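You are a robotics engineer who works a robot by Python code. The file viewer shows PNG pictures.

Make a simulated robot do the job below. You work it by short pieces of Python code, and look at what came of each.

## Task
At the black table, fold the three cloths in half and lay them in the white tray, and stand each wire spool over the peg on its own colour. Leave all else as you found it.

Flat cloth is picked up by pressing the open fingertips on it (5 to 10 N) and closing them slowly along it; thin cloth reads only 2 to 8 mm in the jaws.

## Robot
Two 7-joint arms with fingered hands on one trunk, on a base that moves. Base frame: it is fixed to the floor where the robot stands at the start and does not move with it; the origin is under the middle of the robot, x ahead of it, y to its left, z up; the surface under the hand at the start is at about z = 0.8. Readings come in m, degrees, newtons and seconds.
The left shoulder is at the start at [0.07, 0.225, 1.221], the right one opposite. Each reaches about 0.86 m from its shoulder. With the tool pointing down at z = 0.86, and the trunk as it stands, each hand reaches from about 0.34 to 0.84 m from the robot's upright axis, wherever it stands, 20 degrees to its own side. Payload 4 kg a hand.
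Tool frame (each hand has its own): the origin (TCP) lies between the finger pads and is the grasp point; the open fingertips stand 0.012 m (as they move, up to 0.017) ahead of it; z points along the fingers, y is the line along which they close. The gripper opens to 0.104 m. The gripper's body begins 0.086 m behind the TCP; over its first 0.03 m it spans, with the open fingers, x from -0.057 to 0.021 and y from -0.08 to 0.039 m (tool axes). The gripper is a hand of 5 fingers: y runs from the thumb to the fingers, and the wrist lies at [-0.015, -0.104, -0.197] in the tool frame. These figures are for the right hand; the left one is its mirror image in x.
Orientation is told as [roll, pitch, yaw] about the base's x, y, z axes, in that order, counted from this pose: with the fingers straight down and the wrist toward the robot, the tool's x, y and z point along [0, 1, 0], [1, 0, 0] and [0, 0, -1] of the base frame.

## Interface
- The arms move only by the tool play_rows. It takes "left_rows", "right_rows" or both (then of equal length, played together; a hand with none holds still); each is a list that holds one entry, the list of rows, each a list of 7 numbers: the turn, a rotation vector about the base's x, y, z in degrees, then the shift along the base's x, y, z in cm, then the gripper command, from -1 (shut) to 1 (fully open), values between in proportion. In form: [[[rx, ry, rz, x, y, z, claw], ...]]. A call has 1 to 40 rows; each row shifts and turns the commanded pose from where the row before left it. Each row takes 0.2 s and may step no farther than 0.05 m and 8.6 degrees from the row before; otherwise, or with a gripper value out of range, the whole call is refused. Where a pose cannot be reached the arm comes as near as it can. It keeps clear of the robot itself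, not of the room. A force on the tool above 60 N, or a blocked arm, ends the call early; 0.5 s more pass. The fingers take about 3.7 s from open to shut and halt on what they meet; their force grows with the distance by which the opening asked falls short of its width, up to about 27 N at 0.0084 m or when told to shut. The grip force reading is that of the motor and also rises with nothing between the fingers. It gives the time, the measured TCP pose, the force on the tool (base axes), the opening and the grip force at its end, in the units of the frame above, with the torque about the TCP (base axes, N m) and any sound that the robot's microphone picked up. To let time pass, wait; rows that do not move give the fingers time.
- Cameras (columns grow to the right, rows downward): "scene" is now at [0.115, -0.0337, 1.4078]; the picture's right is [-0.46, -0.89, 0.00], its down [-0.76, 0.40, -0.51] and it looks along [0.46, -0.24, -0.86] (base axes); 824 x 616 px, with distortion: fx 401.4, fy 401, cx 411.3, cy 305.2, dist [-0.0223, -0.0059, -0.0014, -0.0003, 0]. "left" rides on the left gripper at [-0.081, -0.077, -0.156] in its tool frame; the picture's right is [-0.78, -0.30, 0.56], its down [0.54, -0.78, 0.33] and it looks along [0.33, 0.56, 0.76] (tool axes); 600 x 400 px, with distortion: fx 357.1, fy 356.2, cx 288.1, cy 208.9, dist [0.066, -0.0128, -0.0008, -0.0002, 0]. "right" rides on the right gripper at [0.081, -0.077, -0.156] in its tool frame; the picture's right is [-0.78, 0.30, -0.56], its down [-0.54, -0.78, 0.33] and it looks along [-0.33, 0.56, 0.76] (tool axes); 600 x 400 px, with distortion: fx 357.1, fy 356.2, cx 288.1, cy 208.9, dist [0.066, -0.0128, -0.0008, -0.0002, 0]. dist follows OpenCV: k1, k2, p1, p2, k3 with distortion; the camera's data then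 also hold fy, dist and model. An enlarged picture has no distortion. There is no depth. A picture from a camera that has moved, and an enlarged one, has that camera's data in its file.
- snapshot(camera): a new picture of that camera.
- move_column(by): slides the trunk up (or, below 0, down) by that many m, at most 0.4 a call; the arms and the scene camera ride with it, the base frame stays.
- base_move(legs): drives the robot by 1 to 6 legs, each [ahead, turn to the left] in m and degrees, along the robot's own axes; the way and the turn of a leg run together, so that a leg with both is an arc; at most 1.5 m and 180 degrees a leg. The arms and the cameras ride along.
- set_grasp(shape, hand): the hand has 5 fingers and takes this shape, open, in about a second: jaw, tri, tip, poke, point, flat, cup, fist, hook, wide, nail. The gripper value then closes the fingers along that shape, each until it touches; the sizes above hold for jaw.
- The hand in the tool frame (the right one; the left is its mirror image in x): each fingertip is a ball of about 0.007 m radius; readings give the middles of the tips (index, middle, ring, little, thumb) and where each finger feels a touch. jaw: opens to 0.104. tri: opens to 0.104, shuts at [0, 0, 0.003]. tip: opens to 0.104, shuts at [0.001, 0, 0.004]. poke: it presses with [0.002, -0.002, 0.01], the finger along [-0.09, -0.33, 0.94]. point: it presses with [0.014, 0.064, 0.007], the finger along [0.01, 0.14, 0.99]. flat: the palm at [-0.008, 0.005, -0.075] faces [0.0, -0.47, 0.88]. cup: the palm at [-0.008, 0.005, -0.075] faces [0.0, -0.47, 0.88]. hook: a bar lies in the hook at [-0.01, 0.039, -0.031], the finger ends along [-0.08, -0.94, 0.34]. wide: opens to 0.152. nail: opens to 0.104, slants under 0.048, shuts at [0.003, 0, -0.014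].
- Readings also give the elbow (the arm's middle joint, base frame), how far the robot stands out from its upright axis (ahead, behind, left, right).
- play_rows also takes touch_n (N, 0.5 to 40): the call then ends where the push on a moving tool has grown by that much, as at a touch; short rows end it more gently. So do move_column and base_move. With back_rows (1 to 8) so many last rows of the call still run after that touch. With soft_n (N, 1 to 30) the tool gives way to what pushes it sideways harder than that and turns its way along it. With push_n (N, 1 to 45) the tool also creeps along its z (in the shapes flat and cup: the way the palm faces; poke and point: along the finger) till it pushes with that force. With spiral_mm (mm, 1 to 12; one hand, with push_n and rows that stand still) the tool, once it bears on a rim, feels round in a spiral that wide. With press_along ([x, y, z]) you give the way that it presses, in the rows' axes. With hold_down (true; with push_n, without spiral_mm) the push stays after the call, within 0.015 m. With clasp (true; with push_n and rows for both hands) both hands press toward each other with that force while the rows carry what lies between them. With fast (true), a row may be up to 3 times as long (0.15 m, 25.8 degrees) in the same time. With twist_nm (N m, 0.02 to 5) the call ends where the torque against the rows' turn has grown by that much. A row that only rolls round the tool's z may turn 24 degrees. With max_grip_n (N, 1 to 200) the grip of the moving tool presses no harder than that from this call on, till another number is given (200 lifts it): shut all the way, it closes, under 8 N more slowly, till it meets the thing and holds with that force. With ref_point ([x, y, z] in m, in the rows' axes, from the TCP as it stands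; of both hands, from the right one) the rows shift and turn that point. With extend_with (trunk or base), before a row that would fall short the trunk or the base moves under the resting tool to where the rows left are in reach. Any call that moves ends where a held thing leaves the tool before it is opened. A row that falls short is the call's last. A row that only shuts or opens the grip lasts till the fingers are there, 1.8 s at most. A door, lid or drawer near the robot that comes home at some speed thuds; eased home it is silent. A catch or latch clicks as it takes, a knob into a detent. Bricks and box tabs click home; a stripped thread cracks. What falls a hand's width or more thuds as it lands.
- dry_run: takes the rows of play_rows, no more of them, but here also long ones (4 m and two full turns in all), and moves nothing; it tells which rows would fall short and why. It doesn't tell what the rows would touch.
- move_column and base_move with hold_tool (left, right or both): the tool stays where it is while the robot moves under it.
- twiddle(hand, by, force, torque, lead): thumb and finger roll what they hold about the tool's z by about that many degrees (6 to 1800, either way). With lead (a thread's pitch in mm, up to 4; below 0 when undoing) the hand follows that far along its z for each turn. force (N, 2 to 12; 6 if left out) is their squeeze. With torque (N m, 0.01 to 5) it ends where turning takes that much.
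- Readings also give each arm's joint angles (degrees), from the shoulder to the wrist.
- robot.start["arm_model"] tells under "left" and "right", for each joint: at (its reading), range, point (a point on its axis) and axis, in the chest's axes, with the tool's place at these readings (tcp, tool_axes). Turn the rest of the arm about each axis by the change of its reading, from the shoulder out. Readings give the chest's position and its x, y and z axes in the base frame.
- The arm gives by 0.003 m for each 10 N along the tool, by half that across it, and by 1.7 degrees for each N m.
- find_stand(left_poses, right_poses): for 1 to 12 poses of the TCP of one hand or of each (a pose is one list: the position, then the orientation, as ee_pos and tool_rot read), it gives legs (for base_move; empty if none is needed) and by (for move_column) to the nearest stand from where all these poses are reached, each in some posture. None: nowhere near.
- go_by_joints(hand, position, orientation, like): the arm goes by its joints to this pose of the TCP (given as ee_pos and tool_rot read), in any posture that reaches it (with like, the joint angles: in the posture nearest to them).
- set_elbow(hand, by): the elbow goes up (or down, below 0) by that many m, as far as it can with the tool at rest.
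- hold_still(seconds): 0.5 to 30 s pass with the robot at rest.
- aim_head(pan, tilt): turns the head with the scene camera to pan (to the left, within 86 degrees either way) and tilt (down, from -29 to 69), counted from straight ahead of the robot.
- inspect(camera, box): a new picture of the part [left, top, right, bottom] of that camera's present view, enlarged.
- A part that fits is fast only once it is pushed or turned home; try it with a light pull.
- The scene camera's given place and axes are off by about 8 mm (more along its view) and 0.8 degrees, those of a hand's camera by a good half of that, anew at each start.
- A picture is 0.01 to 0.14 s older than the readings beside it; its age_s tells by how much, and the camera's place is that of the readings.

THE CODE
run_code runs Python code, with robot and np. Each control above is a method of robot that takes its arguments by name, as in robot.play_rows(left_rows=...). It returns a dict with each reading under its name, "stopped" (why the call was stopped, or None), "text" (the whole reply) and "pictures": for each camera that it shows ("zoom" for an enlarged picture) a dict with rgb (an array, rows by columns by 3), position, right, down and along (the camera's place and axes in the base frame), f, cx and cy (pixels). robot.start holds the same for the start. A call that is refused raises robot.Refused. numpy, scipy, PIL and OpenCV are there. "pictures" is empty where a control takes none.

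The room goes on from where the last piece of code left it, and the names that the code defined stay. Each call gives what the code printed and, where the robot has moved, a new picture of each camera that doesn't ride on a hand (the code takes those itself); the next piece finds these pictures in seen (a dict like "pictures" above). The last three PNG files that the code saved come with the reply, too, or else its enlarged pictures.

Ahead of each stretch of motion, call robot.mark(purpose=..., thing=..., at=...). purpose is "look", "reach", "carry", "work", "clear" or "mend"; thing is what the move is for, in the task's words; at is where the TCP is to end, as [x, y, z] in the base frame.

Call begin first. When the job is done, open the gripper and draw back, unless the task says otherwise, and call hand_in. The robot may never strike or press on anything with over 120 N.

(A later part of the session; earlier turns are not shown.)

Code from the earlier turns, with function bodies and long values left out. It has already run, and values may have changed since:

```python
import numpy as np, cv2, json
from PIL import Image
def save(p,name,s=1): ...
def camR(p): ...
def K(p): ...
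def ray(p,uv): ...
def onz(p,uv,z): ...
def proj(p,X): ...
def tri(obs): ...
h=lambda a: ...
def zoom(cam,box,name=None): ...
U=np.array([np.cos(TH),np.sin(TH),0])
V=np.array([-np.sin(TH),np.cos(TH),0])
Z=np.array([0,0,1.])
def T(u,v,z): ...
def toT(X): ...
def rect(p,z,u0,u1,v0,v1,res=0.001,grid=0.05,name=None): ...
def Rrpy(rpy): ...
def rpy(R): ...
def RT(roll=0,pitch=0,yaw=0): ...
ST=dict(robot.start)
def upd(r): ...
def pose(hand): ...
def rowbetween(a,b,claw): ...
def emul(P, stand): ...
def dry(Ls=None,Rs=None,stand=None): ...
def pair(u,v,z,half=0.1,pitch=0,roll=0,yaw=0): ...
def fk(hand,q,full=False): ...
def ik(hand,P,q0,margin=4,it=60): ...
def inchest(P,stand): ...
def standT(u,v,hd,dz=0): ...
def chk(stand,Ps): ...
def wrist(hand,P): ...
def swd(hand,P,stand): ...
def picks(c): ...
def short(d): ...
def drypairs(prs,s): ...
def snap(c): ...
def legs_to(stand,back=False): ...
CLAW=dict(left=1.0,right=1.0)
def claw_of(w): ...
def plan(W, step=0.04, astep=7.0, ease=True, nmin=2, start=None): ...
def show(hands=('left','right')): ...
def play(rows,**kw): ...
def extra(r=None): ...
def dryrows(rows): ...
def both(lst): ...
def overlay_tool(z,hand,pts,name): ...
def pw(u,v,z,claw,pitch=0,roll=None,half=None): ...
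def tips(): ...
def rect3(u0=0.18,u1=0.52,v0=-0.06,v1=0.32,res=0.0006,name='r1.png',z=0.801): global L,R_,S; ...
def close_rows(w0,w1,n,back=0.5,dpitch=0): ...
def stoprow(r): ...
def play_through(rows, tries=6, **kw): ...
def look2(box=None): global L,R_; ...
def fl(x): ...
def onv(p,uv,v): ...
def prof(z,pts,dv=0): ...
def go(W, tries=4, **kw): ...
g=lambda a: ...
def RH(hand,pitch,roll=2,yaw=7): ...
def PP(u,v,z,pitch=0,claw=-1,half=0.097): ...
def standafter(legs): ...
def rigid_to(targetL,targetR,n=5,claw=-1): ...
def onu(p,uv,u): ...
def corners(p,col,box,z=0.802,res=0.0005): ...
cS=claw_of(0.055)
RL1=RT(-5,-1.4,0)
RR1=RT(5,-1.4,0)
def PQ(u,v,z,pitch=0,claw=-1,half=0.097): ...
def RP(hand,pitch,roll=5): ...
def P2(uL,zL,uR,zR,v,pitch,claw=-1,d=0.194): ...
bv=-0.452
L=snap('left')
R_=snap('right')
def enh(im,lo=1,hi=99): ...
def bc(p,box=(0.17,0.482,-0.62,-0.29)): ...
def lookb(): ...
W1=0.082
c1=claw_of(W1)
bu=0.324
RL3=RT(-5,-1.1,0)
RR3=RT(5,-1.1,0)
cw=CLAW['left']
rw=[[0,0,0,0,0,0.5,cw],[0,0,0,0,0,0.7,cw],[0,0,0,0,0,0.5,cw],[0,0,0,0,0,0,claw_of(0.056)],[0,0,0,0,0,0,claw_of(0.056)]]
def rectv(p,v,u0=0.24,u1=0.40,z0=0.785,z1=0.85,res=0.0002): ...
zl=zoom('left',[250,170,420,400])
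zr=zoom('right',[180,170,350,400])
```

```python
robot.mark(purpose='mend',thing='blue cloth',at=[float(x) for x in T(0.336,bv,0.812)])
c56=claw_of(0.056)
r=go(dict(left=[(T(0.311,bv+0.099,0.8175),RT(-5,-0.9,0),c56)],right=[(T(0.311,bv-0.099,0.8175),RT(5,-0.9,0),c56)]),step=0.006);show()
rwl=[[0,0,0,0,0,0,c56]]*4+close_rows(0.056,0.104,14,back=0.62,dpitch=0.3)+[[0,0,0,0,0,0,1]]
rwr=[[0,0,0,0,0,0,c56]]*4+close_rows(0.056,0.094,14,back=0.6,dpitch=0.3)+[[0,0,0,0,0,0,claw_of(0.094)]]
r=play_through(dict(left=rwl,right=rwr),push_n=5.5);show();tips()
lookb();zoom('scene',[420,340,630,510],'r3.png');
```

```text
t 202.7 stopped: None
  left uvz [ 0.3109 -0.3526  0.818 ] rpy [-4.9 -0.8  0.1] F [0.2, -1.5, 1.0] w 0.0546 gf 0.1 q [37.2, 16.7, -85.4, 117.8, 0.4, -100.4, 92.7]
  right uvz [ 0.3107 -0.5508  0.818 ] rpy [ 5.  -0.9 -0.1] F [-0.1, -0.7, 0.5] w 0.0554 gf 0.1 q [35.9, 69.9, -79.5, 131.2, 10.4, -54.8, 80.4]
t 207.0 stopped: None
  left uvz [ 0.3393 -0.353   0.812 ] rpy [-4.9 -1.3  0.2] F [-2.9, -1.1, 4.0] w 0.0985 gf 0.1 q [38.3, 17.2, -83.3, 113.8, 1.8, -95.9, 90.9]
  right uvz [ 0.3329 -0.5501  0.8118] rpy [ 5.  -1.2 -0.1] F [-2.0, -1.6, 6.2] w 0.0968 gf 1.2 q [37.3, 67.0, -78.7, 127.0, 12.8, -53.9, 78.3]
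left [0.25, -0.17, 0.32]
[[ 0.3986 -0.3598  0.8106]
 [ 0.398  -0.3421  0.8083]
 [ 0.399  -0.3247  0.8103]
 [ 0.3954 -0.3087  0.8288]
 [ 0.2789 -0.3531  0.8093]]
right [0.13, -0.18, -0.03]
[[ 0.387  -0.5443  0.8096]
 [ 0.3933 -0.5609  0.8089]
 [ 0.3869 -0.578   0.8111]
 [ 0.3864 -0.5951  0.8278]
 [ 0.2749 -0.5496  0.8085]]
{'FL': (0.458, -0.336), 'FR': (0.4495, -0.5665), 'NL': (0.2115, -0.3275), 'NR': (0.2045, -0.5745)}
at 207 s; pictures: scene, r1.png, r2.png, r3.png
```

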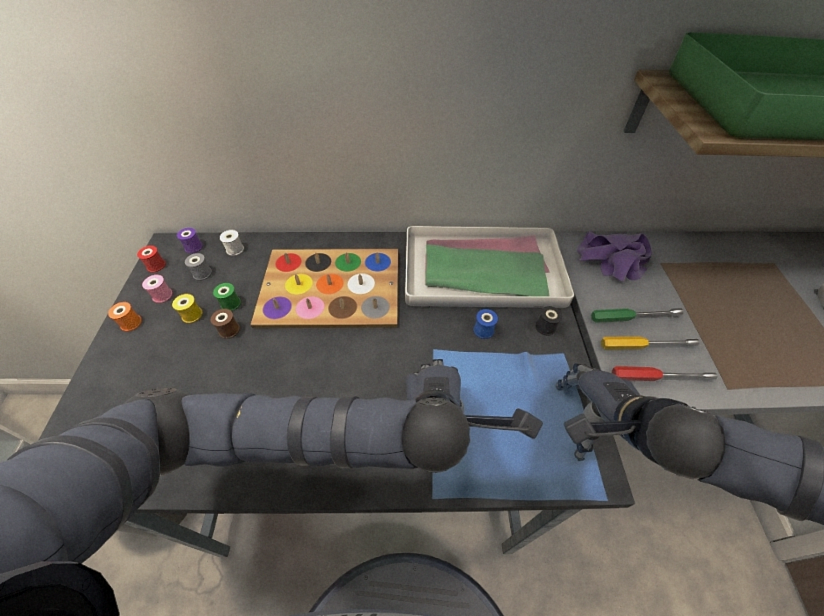

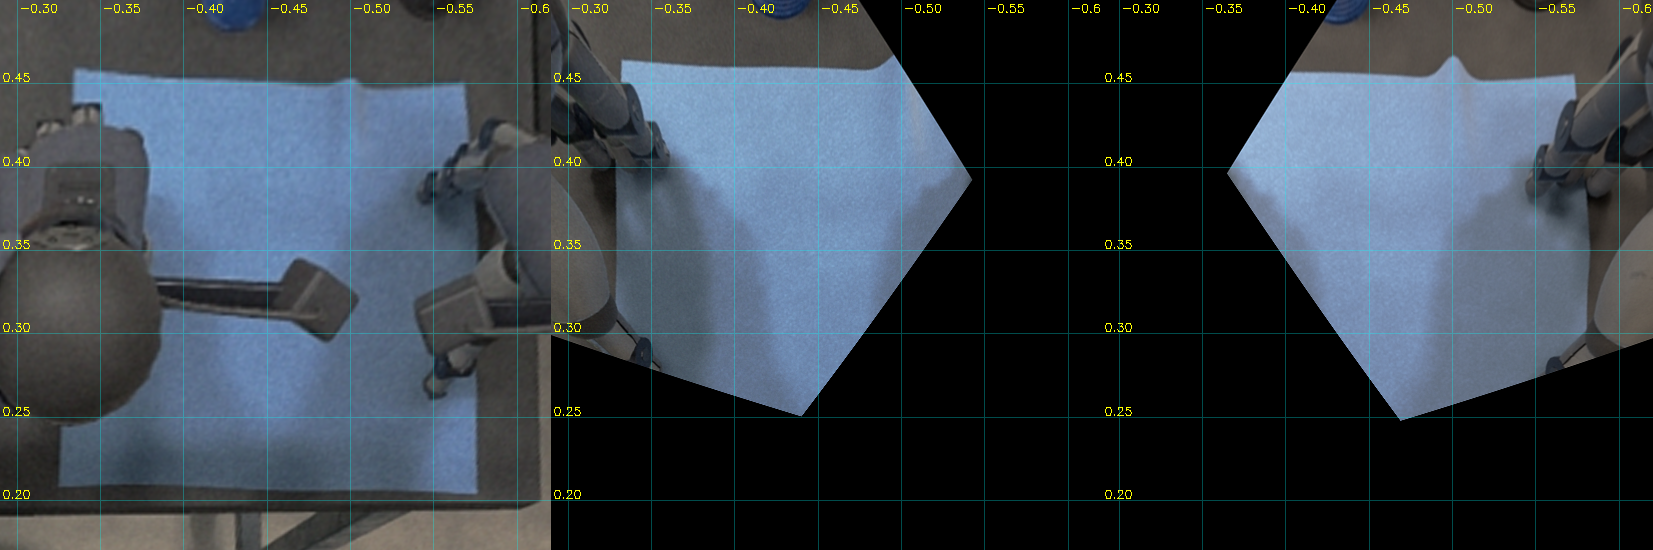

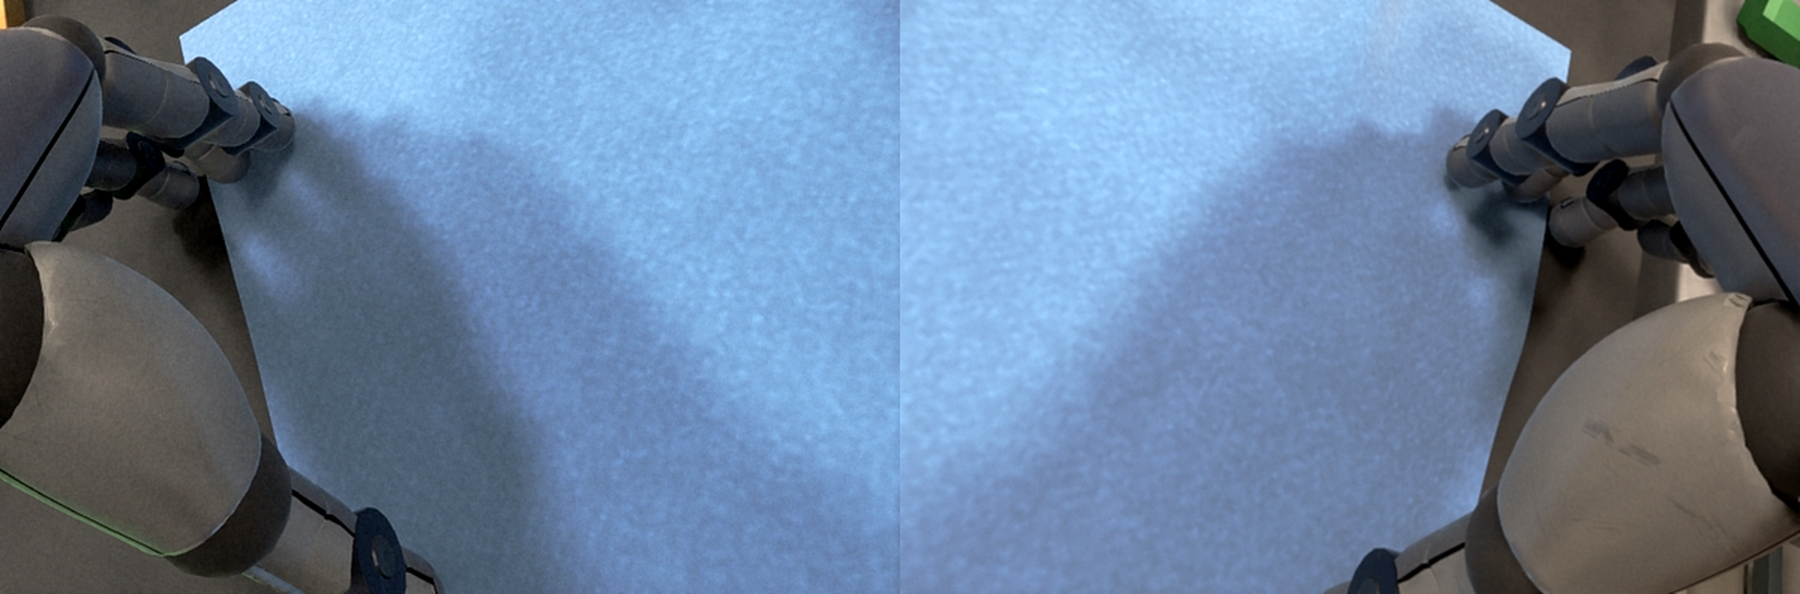

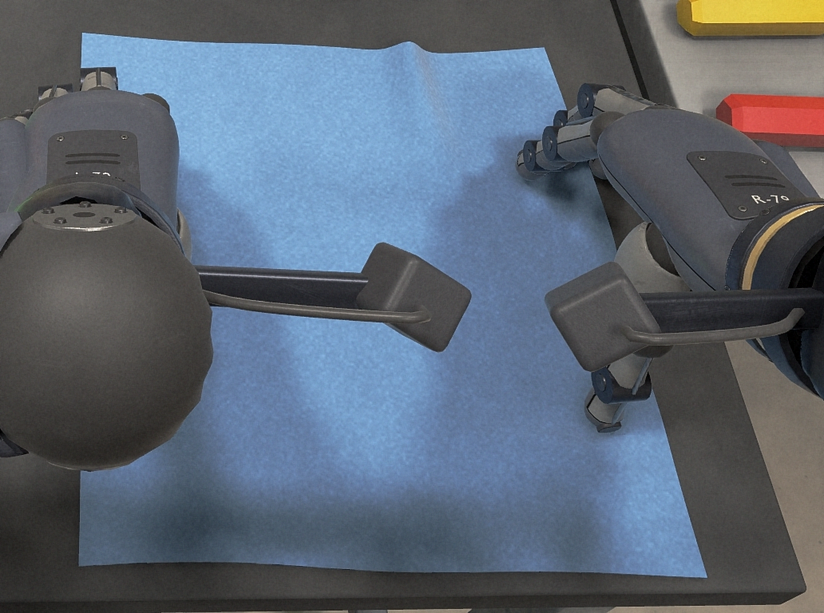

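```python
robot.mark(purpose='reach',thing='blue cloth',at=[float(x) for x in T(0.32,bv,0.8165)])
cl,cr=CLAW['left'],CLAW['right']
r=go(dict(left=[(T(0.339,bv+0.099,0.824),RT(-5,-1.3,0),cl),(T(0.328,bv+0.099,0.827),RL1,cS),(T(0.322,bv+0.099,0.823),RL1,cS)],right=[(T(0.333,bv-0.099,0.824),RT(5,-1.3,0),cr),(T(0.322,bv-0.099,0.827),RR1,cS),(T(0.316,bv-0.099,0.823),RR1,cS)]),step=0.005);show();tips()
lookb();print(bc(L),bc(R_))
```

```text
t 209.3 stopped: None
  left uvz [ 0.3235 -0.3523  0.8202] rpy [-4.9 -0.9  0.1] F [0.9, -1.1, 0.4] w 0.0508 gf 0.1 q [37.3, 16.9, -83.4, 116.8, 1.2, -99.2, 90.9]
  right uvz [ 0.3168 -0.5513  0.8212] rpy [ 5.1 -0.9 -0.1] F [0.5, -0.4, 1.5] w 0.054 gf 0.0 q [36.2, 69.6, -78.3, 130.8, 12.1, -54.9, 79.2]
left [0.25, 0.13, 0.32]
[[ 0.3557 -0.359   0.8174]
 [ 0.3568 -0.3411  0.8157]
 [ 0.3593 -0.3247  0.8188]
 [ 0.3595 -0.31    0.8299]
 [ 0.2907 -0.3529  0.8169]]
right [0.23, 0.17, -0.12]
[[ 0.3497 -0.5448  0.8183]
 [ 0.3511 -0.5619  0.8167]
 [ 0.3521 -0.5788  0.8202]
 [ 0.3529 -0.5949  0.8299]
 [ 0.2818 -0.5505  0.8172]]
{'FL': (0.46, -0.334), 'FR': (0.4485, -0.568), 'NL': (0.2125, -0.3275), 'NR': (0.2095, -0.574)}
{'FL': (0.4655, -0.333), 'FR': (0.4655, -0.493), 'NL': (0.27, -0.3285), 'NR': (0.236, -0.4415)} {'FL': (0.457, -0.405), 'FR': (0.4525, -0.571), 'NL': (0.2315, -0.469), 'NR': (0.2615, -0.5635)}
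at 209 s; pictures: scene, r1.png, r2.png
```

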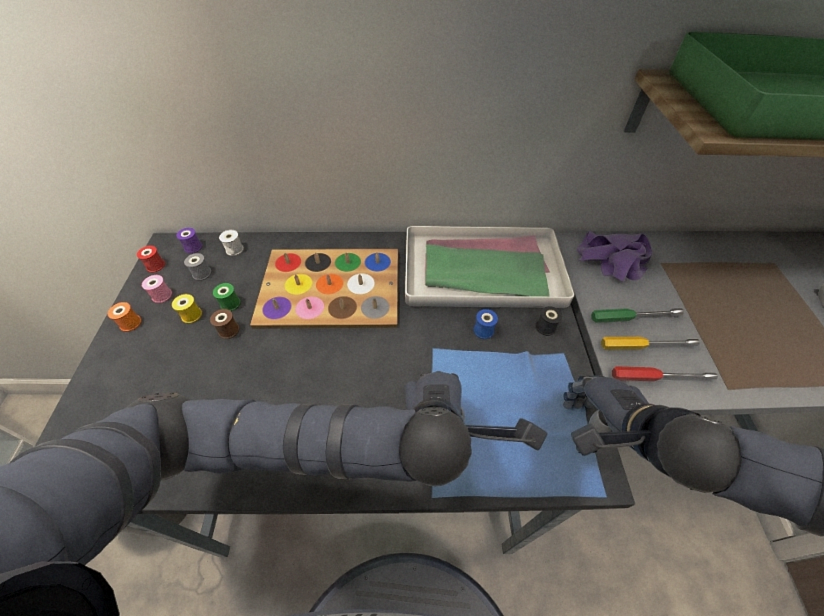

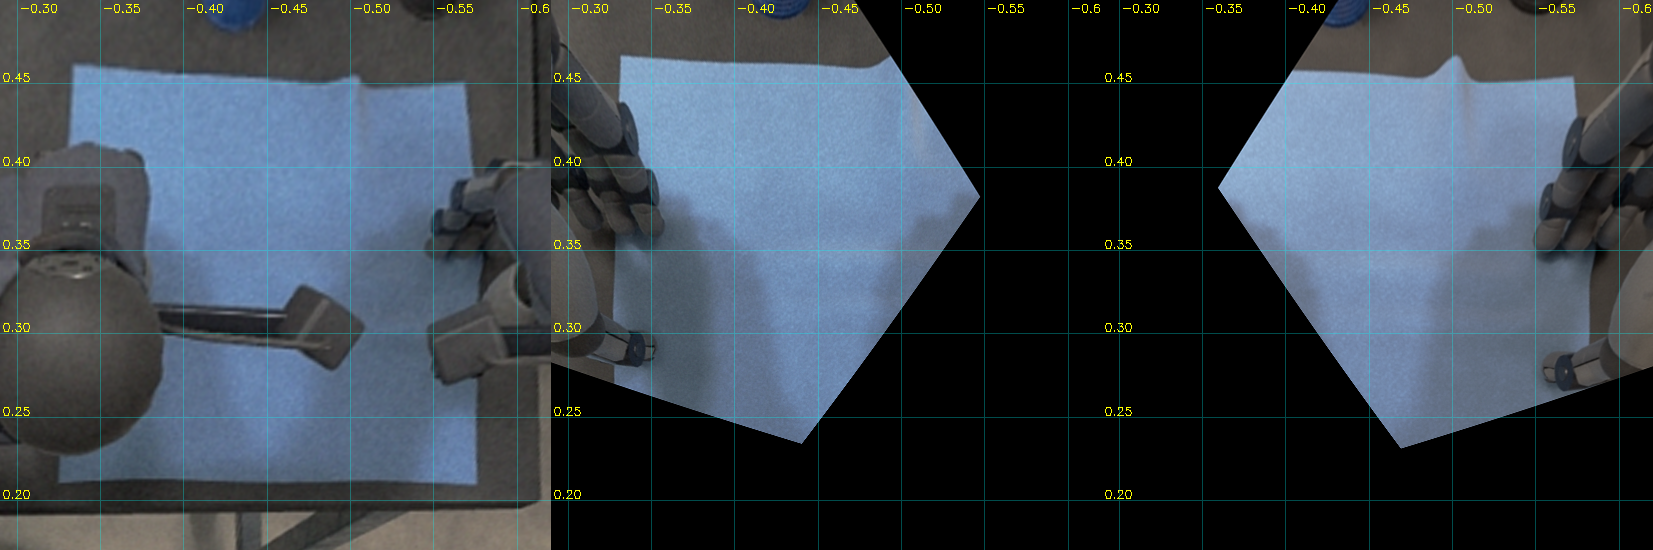

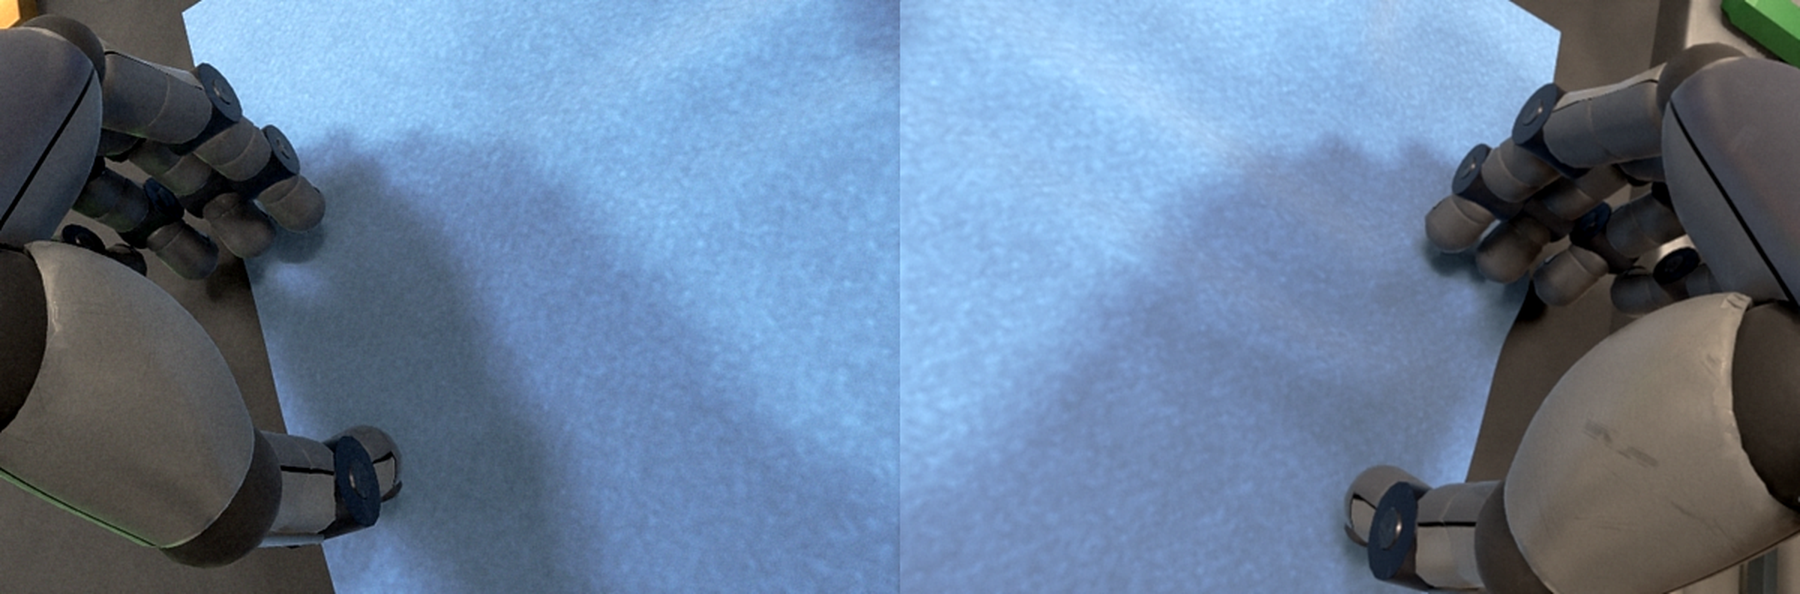

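```python
r=go(dict(left=[(T(0.3245,bv+0.099,0.816),RT(-5,-1.5,0),cS)],right=[(T(0.318,bv-0.099,0.816),RT(5,-1.5,0),cS)]),step=0.006);show()
robot.mark(purpose='work',thing='blue cloth',at=[float(x) for x in T(0.303,bv,0.812)])
rw=[[0,0,0,0,0,0,cS]]*4+close_rows(0.055,0.027,9,back=0.62,dpitch=-0.5)
r=play_through(dict(left=rw,right=rw),push_n=7);show();tips()
print(ST['left_fingertips'],ST['right_fingertips'])
lookb()
```

```text
t 210.4 stopped: None
  left uvz [ 0.3243 -0.3533  0.8161] rpy [-5.2 -1.4 -0.2] F [0.9, -0.5, -0.2] w 0.0542 gf 0.0 q [37.0, 17.1, -83.9, 116.3, 0.2, -98.0, 91.1]
  right uvz [ 0.3171 -0.551   0.8157] rpy [ 5.  -1.4 -0.1] F [0.8, 0.2, 1.5] w 0.0544 gf 0.1 q [35.3, 69.1, -78.4, 130.0, 10.3, -54.4, 80.0]
t 213.5 stopped: None
  left uvz [ 0.3101 -0.3536  0.8126] rpy [-5.2 -2.3 -0.1] F [5.3, -0.8, 6.3] w 0.0262 gf 6.1 q [35.3, 16.7, -85.5, 117.3, -3.0, -99.3, 92.1]
  right uvz [ 0.3031 -0.5502  0.8113] rpy [ 4.7 -2.5  0.2] F [5.4, -1.3, 7.2] w 0.0238 gf 5.5 q [32.2, 70.1, -78.7, 131.6, 4.9, -54.4, 82.5]
left [0.07, -0.16, 0.19]
[[ 0.3234 -0.3599  0.8115]
 [ 0.3374 -0.3429  0.8094]
 [ 0.3292 -0.327   0.8105]
 [ 0.3298 -0.3098  0.8214]
 [ 0.3076 -0.3557  0.8153]]
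right [0.38, 0.07, 0.0]
[[ 0.3163 -0.5435  0.81  ]
 [ 0.3268 -0.5608  0.8083]
 [ 0.3208 -0.5778  0.8097]
 [ 0.3228 -0.5949  0.8213]
 [ 0.3    -0.5484  0.8129]]
[[-0.0061, 0.0133, 0.0022], [0.0111, 0.0272, 0.0033], [0.0268, 0.019, 0.0004], [0.043, 0.02, -0.012], [-0.0023, -0.0024, -0.0026]] [[0.0065, 0.0132, 0.0024], [-0.011, 0.0235, 0.0031], [-0.0278, 0.0176, 0.0001], [-0.0439, 0.02, -0.0128], [0.0019, -0.003, -0.0016]]
{'FL': (0.437, -0.324), 'FR': (0.4405, -0.572), 'NL': (0.2345, -0.383), 'NR': (0.225, -0.572)}
at 214 s; pictures: scene, r1.png, r2.png
```

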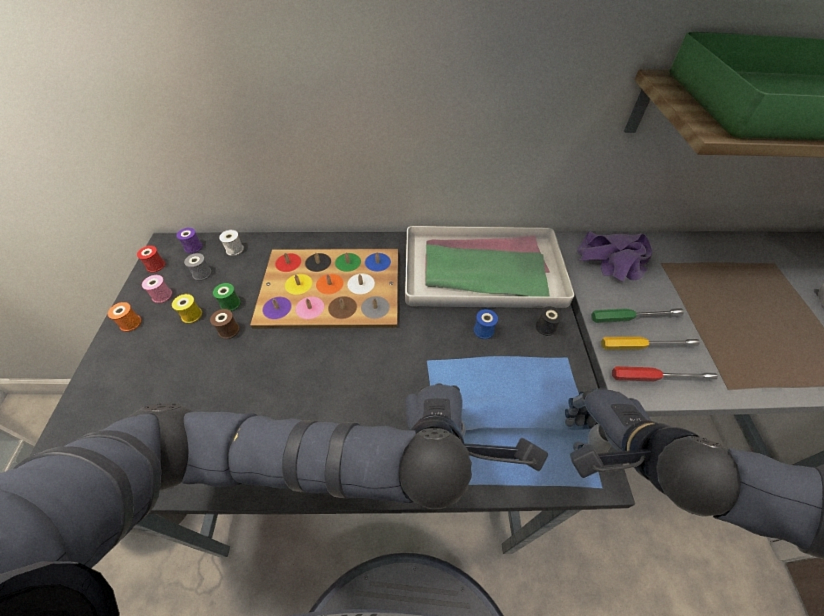

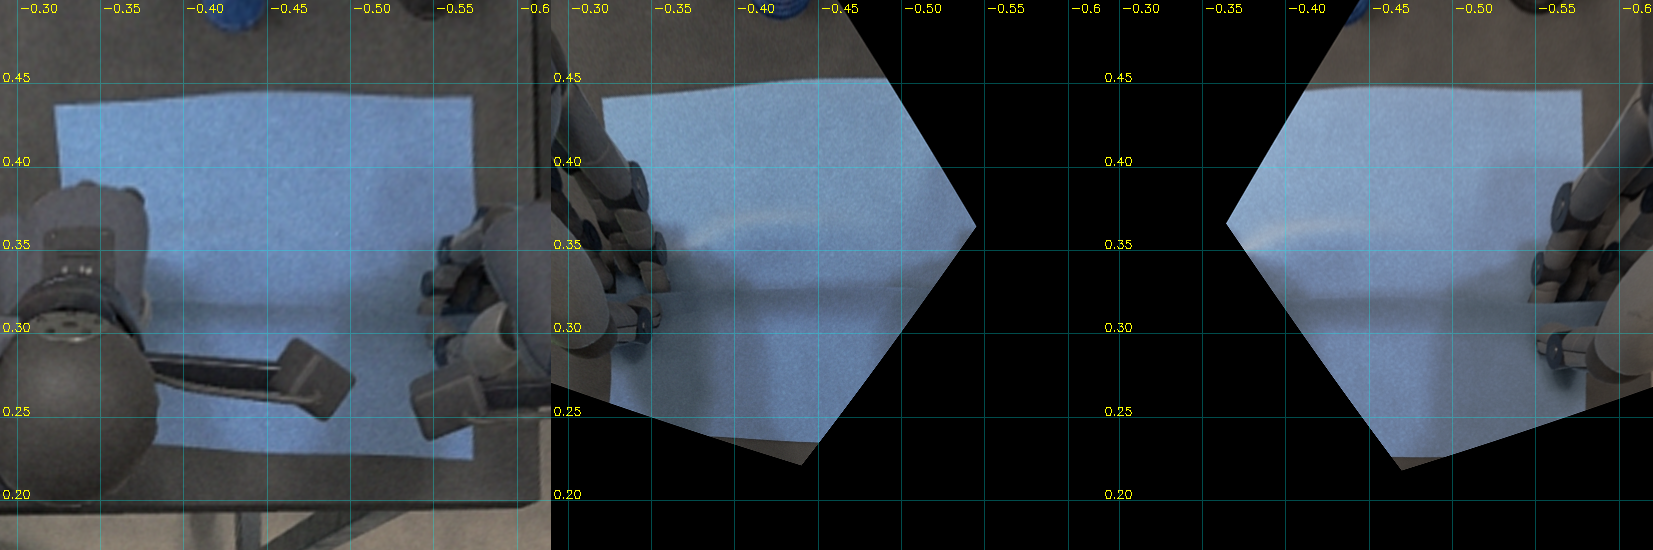

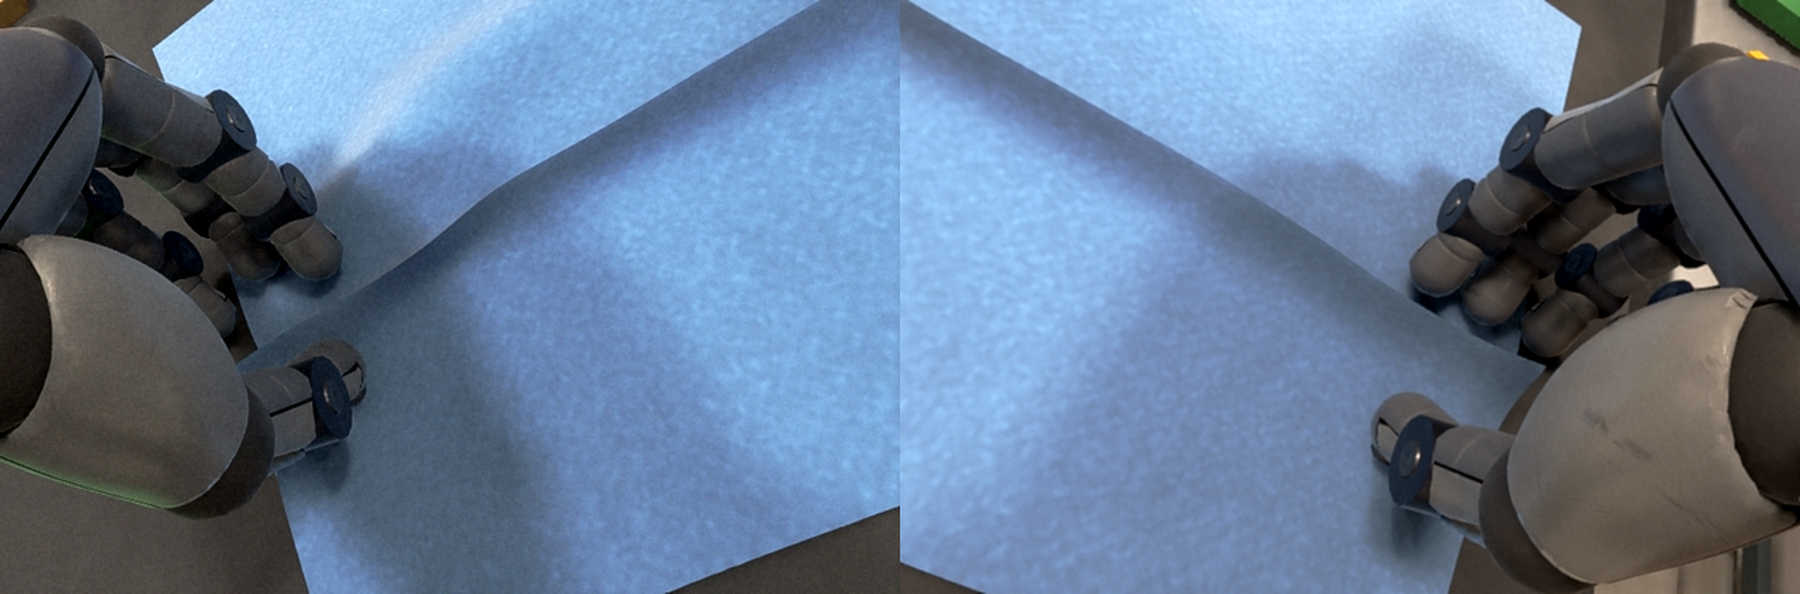

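```python
cw=CLAW['left']
rw=[[0,0,0,0,0,0.2,cw],[0,0,0,0,0,0.18,cw]]
r=play_through(dict(left=rw,right=rw));show();tips()
print(ST['left_fingertips'],ST['right_fingertips'])
lookb()
zl=zoom('left',[250,170,420,400]);zr=zoom('right',[180,170,350,400])
Image.fromarray(np.vstack([rectv(zl,-0.3285),rectv(zr,-0.58)])).save('r3.png')
```

```text
stop stopped in row 1 (right hand): the held  0.0236 0.0256
t 215.9 stopped: None
  left uvz [ 0.3088 -0.3534  0.8149] rpy [-5.2 -2.1 -0.1] F [1.3, 0.4, -0.3] w 0.0251 gf 0.0 q [35.3, 16.8, -85.2, 117.8, -2.7, -99.7, 91.9]
  right uvz [ 0.3033 -0.551   0.8151] rpy [ 4.7 -2.5  0.2] F [0.5, 1.1, 0.5] w 0.0304 gf 0.1 q [32.5, 70.4, -78.5, 132.1, 5.7, -54.6, 82.2]
left [-0.06, 0.08, 0.2]
[[ 0.329  -0.3599  0.8125]
 [ 0.3307 -0.3425  0.8111]
 [ 0.3276 -0.3262  0.8136]
 [ 0.3294 -0.3089  0.8228]
 [ 0.2903 -0.3536  0.8113]]
right [0.16, 0.04, -0.15]
[[ 0.3236 -0.5444  0.8118]
 [ 0.3248 -0.5616  0.8111]
 [ 0.3242 -0.5786  0.8137]
 [ 0.3257 -0.5949  0.8243]
 [ 0.2804 -0.5514  0.8114]]
[[-0.0062, 0.0201, 0.0037], [0.0113, 0.0217, 0.0036], [0.0273, 0.0187, -0.0005], [0.0437, 0.0208, -0.0111], [0.0, -0.0187, 0.0029]] [[0.0061, 0.0202, 0.0047], [-0.0111, 0.0213, 0.004], [-0.0278, 0.0208, 0.0], [-0.0432, 0.0227, -0.0118], [-0.0006, -0.023, 0.0027]]
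{'FL': (0.4365, -0.324), 'FR': (0.4395, -0.572), 'NL': (0.228, -0.3795), 'NR': (0.2145, -0.57)}
at 216 s; pictures: scene, r1.png, r2.png, r3.png
```

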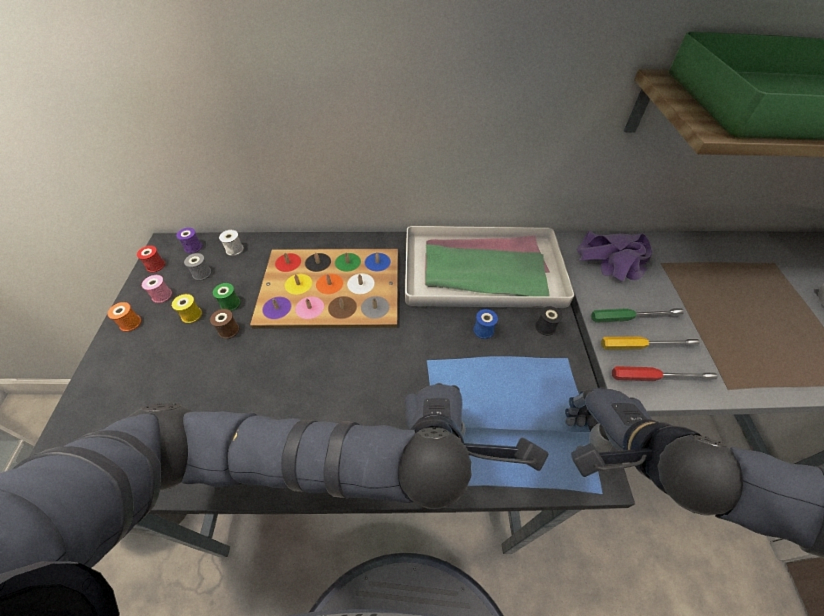

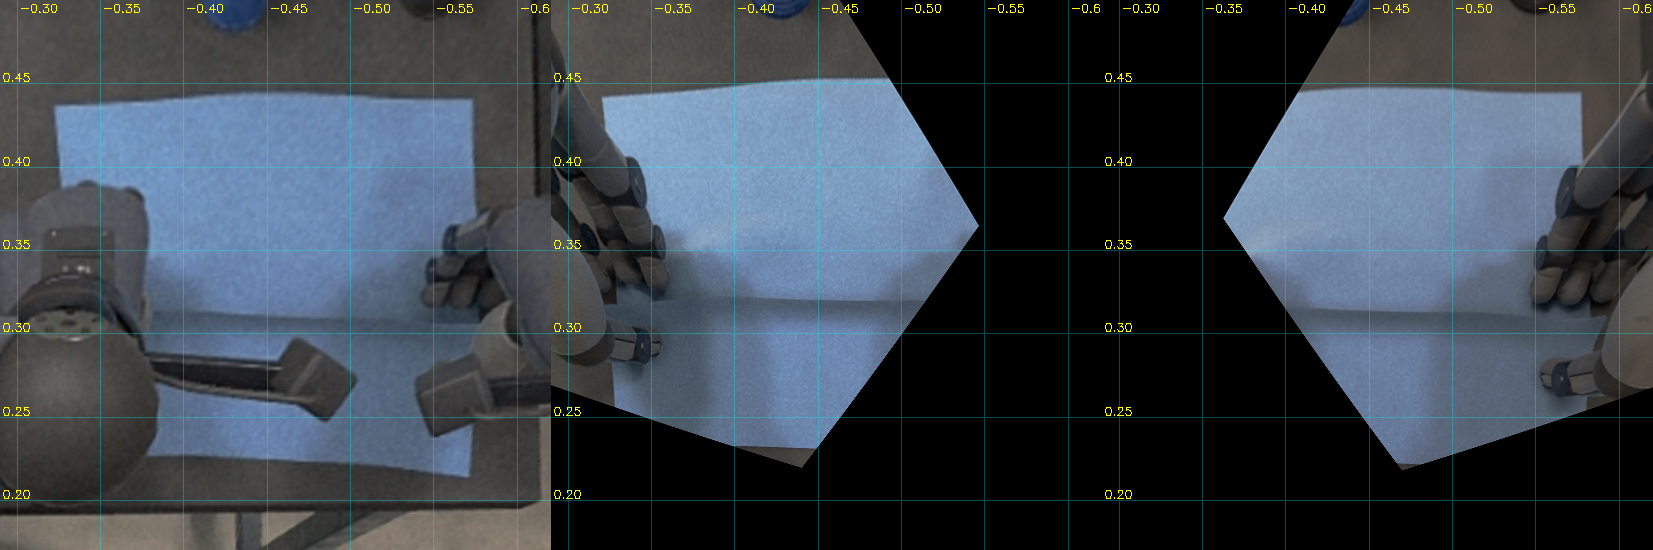

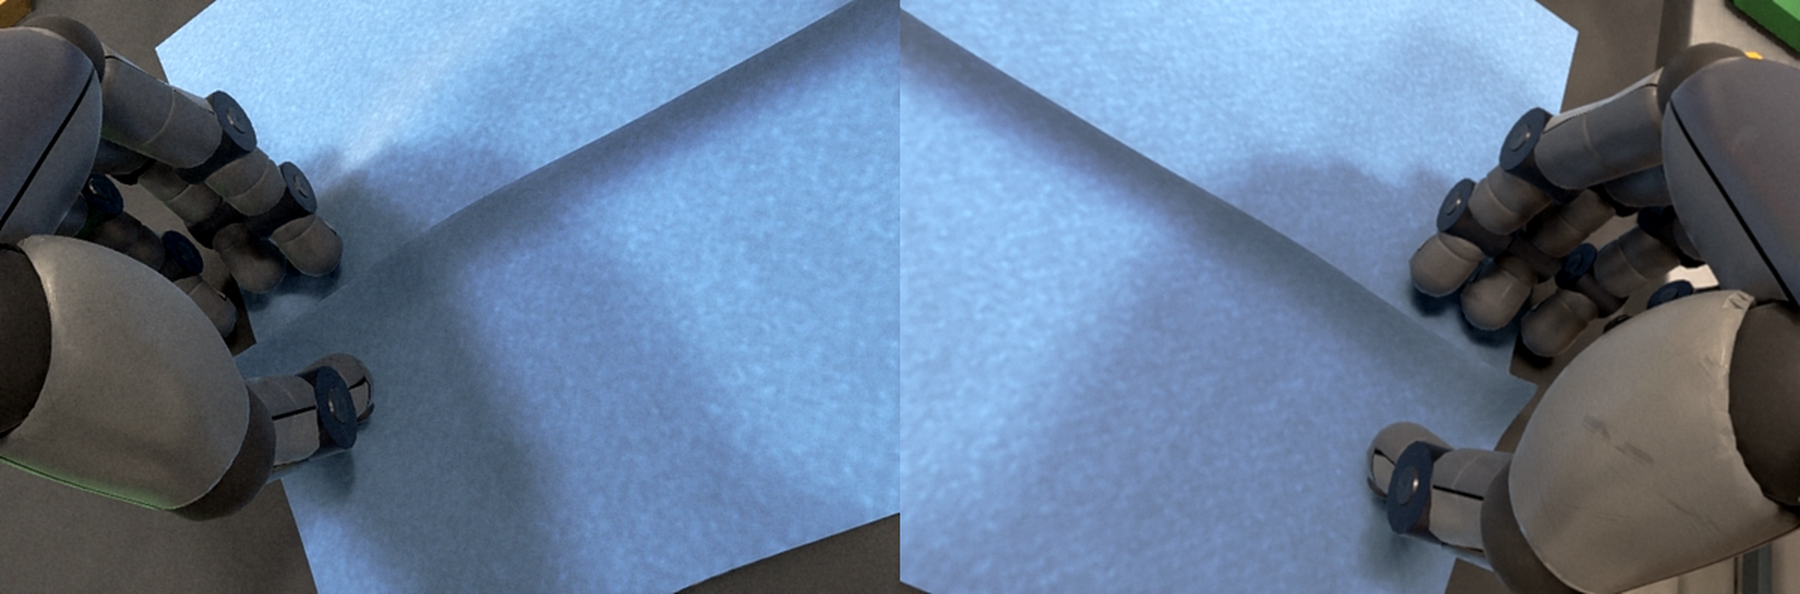

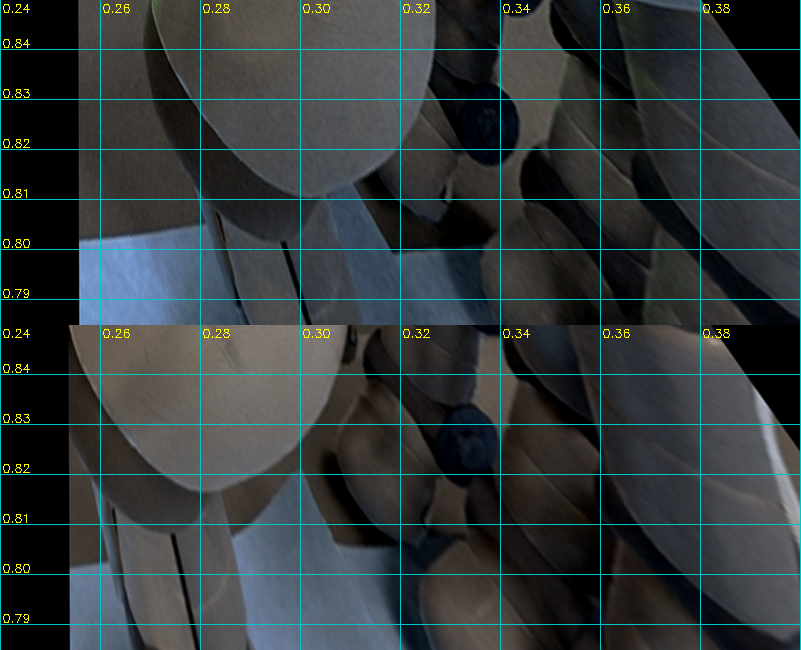

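```python
def shift(rw,du,n): return [[a[0],a[1],a[2],a[3]+float(U[0]*du*100/n),a[4]+float(U[1]*du*100/n),a[5],a[6]] if i<n else a for i,a in enumerate(rw)]
base=[[0,0,0,0,0,0,cw]]*2+close_rows(0.027,0.0,8,back=0.15,dpitch=0.3)+[[0,0,0,0,0,0,-1]]*2
rows=dict(left=base,right=shift(base,-0.002,2))
r=play_through(rows,push_n=4.5,max_grip_n=18);show();tips()
rw=[[0,0,0,0,0,0.5,-1],[0,0,0,0,0,0.7,-1],[0,0,0,0,0,0.8,-1]]
if min(ST['left_finger_force'],ST['right_finger_force'])>10 and min(ST['left_grip_width'],ST['right_grip_width'])>0.003:
    r=play(dict(left=rw,right=rw));show()
lookb()
```

```text
stop stopped in row 4 (right hand): the held  0.0172 0.0191
t 220.9 stopped: None
  left uvz [ 0.308  -0.3541  0.8142] rpy [-5.3 -2.5 -0.1] F [3.4, -0.3, 4.7] w 0.0074 gf 18.2 q [35.0, 16.6, -85.5, 117.7, -3.5, -99.7, 92.0]
  right uvz [ 0.2994 -0.5498  0.8126] rpy [ 4.6 -2.5  0.3] F [3.1, -2.1, 5.5] w 0.0053 gf 17.7 q [31.6, 70.4, -78.5, 132.3, 4.6, -54.8, 82.6]
left [0.01, -0.05, 0.18]
[[ 0.32   -0.3594  0.8112]
 [ 0.3204 -0.3438  0.8096]
 [ 0.3145 -0.3279  0.8114]
 [ 0.3161 -0.3099  0.8222]
 [ 0.3076 -0.3546  0.8138]]
right [0.28, 0.15, 0.2]
[[ 0.3078 -0.5434  0.8103]
 [ 0.3096 -0.5609  0.8091]
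 [ 0.3045 -0.5779  0.8096]
 [ 0.3049 -0.5928  0.8209]
 [ 0.2947 -0.5489  0.811 ]]
t 222.0 stopped: None
  left uvz [ 0.3057 -0.3533  0.8325] rpy [-5.2 -2.1 -0.1] F [-0.2, 0.2, -0.6] w 0.0047 gf 17.8 q [35.6, 16.2, -83.9, 120.3, -2.1, -102.8, 90.7]
  right uvz [ 0.2981 -0.5509  0.831 ] rpy [ 4.6 -2.2  0.2] F [1.4, -0.9, -1.4] w 0.005 gf 17.5 q [33.1, 72.1, -77.4, 135.0, 7.9, -56.1, 81.2]
{'FL': (0.431, -0.327), 'FR': (0.4305, -0.574), 'NL': (0.2345, -0.385), 'NR': (0.2175, -0.5705)}
at 222 s; pictures: scene, r1.png, r2.png
```

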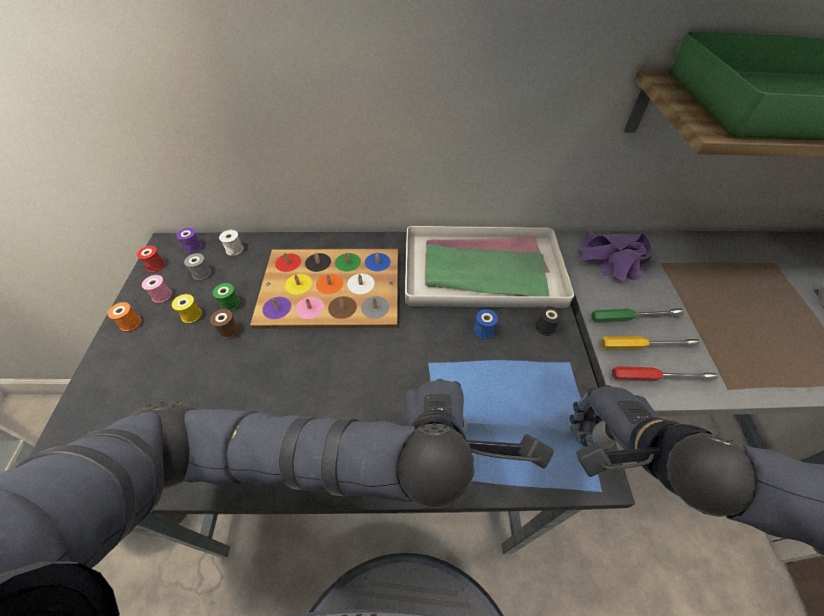

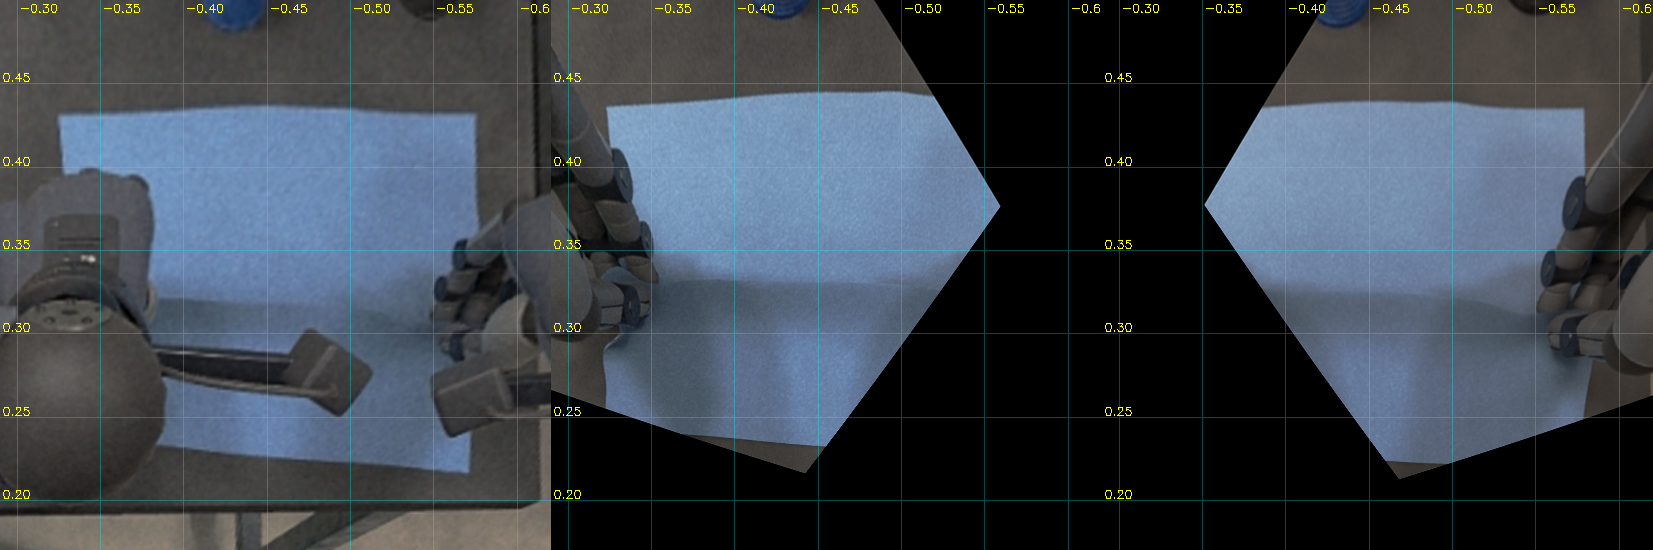

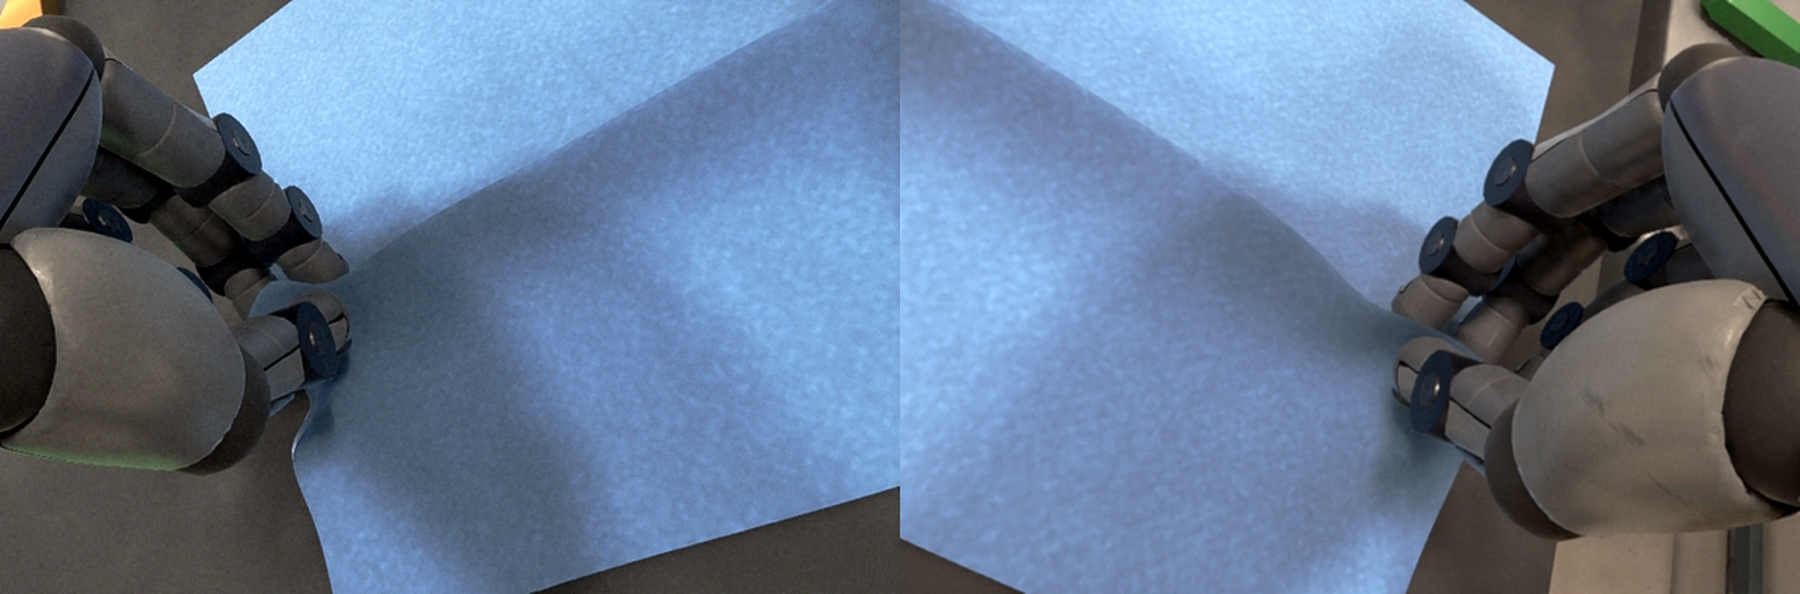

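```python
d0=np.linalg.norm(pose('left')[0]-pose('right')[0]);print(d0)
W=both([P2(0.32,0.87,0.315,0.87,bv,-3,d=0.1965),P2(0.345,0.925,0.343,0.925,bv,-4,d=0.196),P2(0.40,1.0,0.40,1.0,-0.449,-6,d=0.196)])
rows=plan(W,step=0.017);print(len(rows['left']),dryrows(rows))
robot.mark(purpose='carry',thing='blue cloth',at=[float(x) for x in T(0.40,bv,1.0)])
if 'every row' in str(dryrows(rows)):
    r=play(rows);show()
    S=snap('scene');look2([400,250,640,420])
```

```text
0.19768839116144377
14 {'every row is in reach': ''}
t 225.5 stopped: None
  left uvz [ 0.401  -0.3515  0.9994] rpy [-4.9 -5.7  0.1] F [-0.5, 0.0, 0.0] w 0.0032 gf 18.3 q [55.8, 12.7, -66.9, 121.7, 18.5, -113.5, 80.9]
  right uvz [ 0.4009 -0.5461  1.0001] rpy [ 5.1 -6.1  0.1] F [-0.4, 0.0, 0.0] w 0.005 gf 18.6 q [57.6, 67.2, -62.4, 133.7, 44.3, -70.0, 63.7]
at 226 s; pictures: scene, r2.png, r3.png
```

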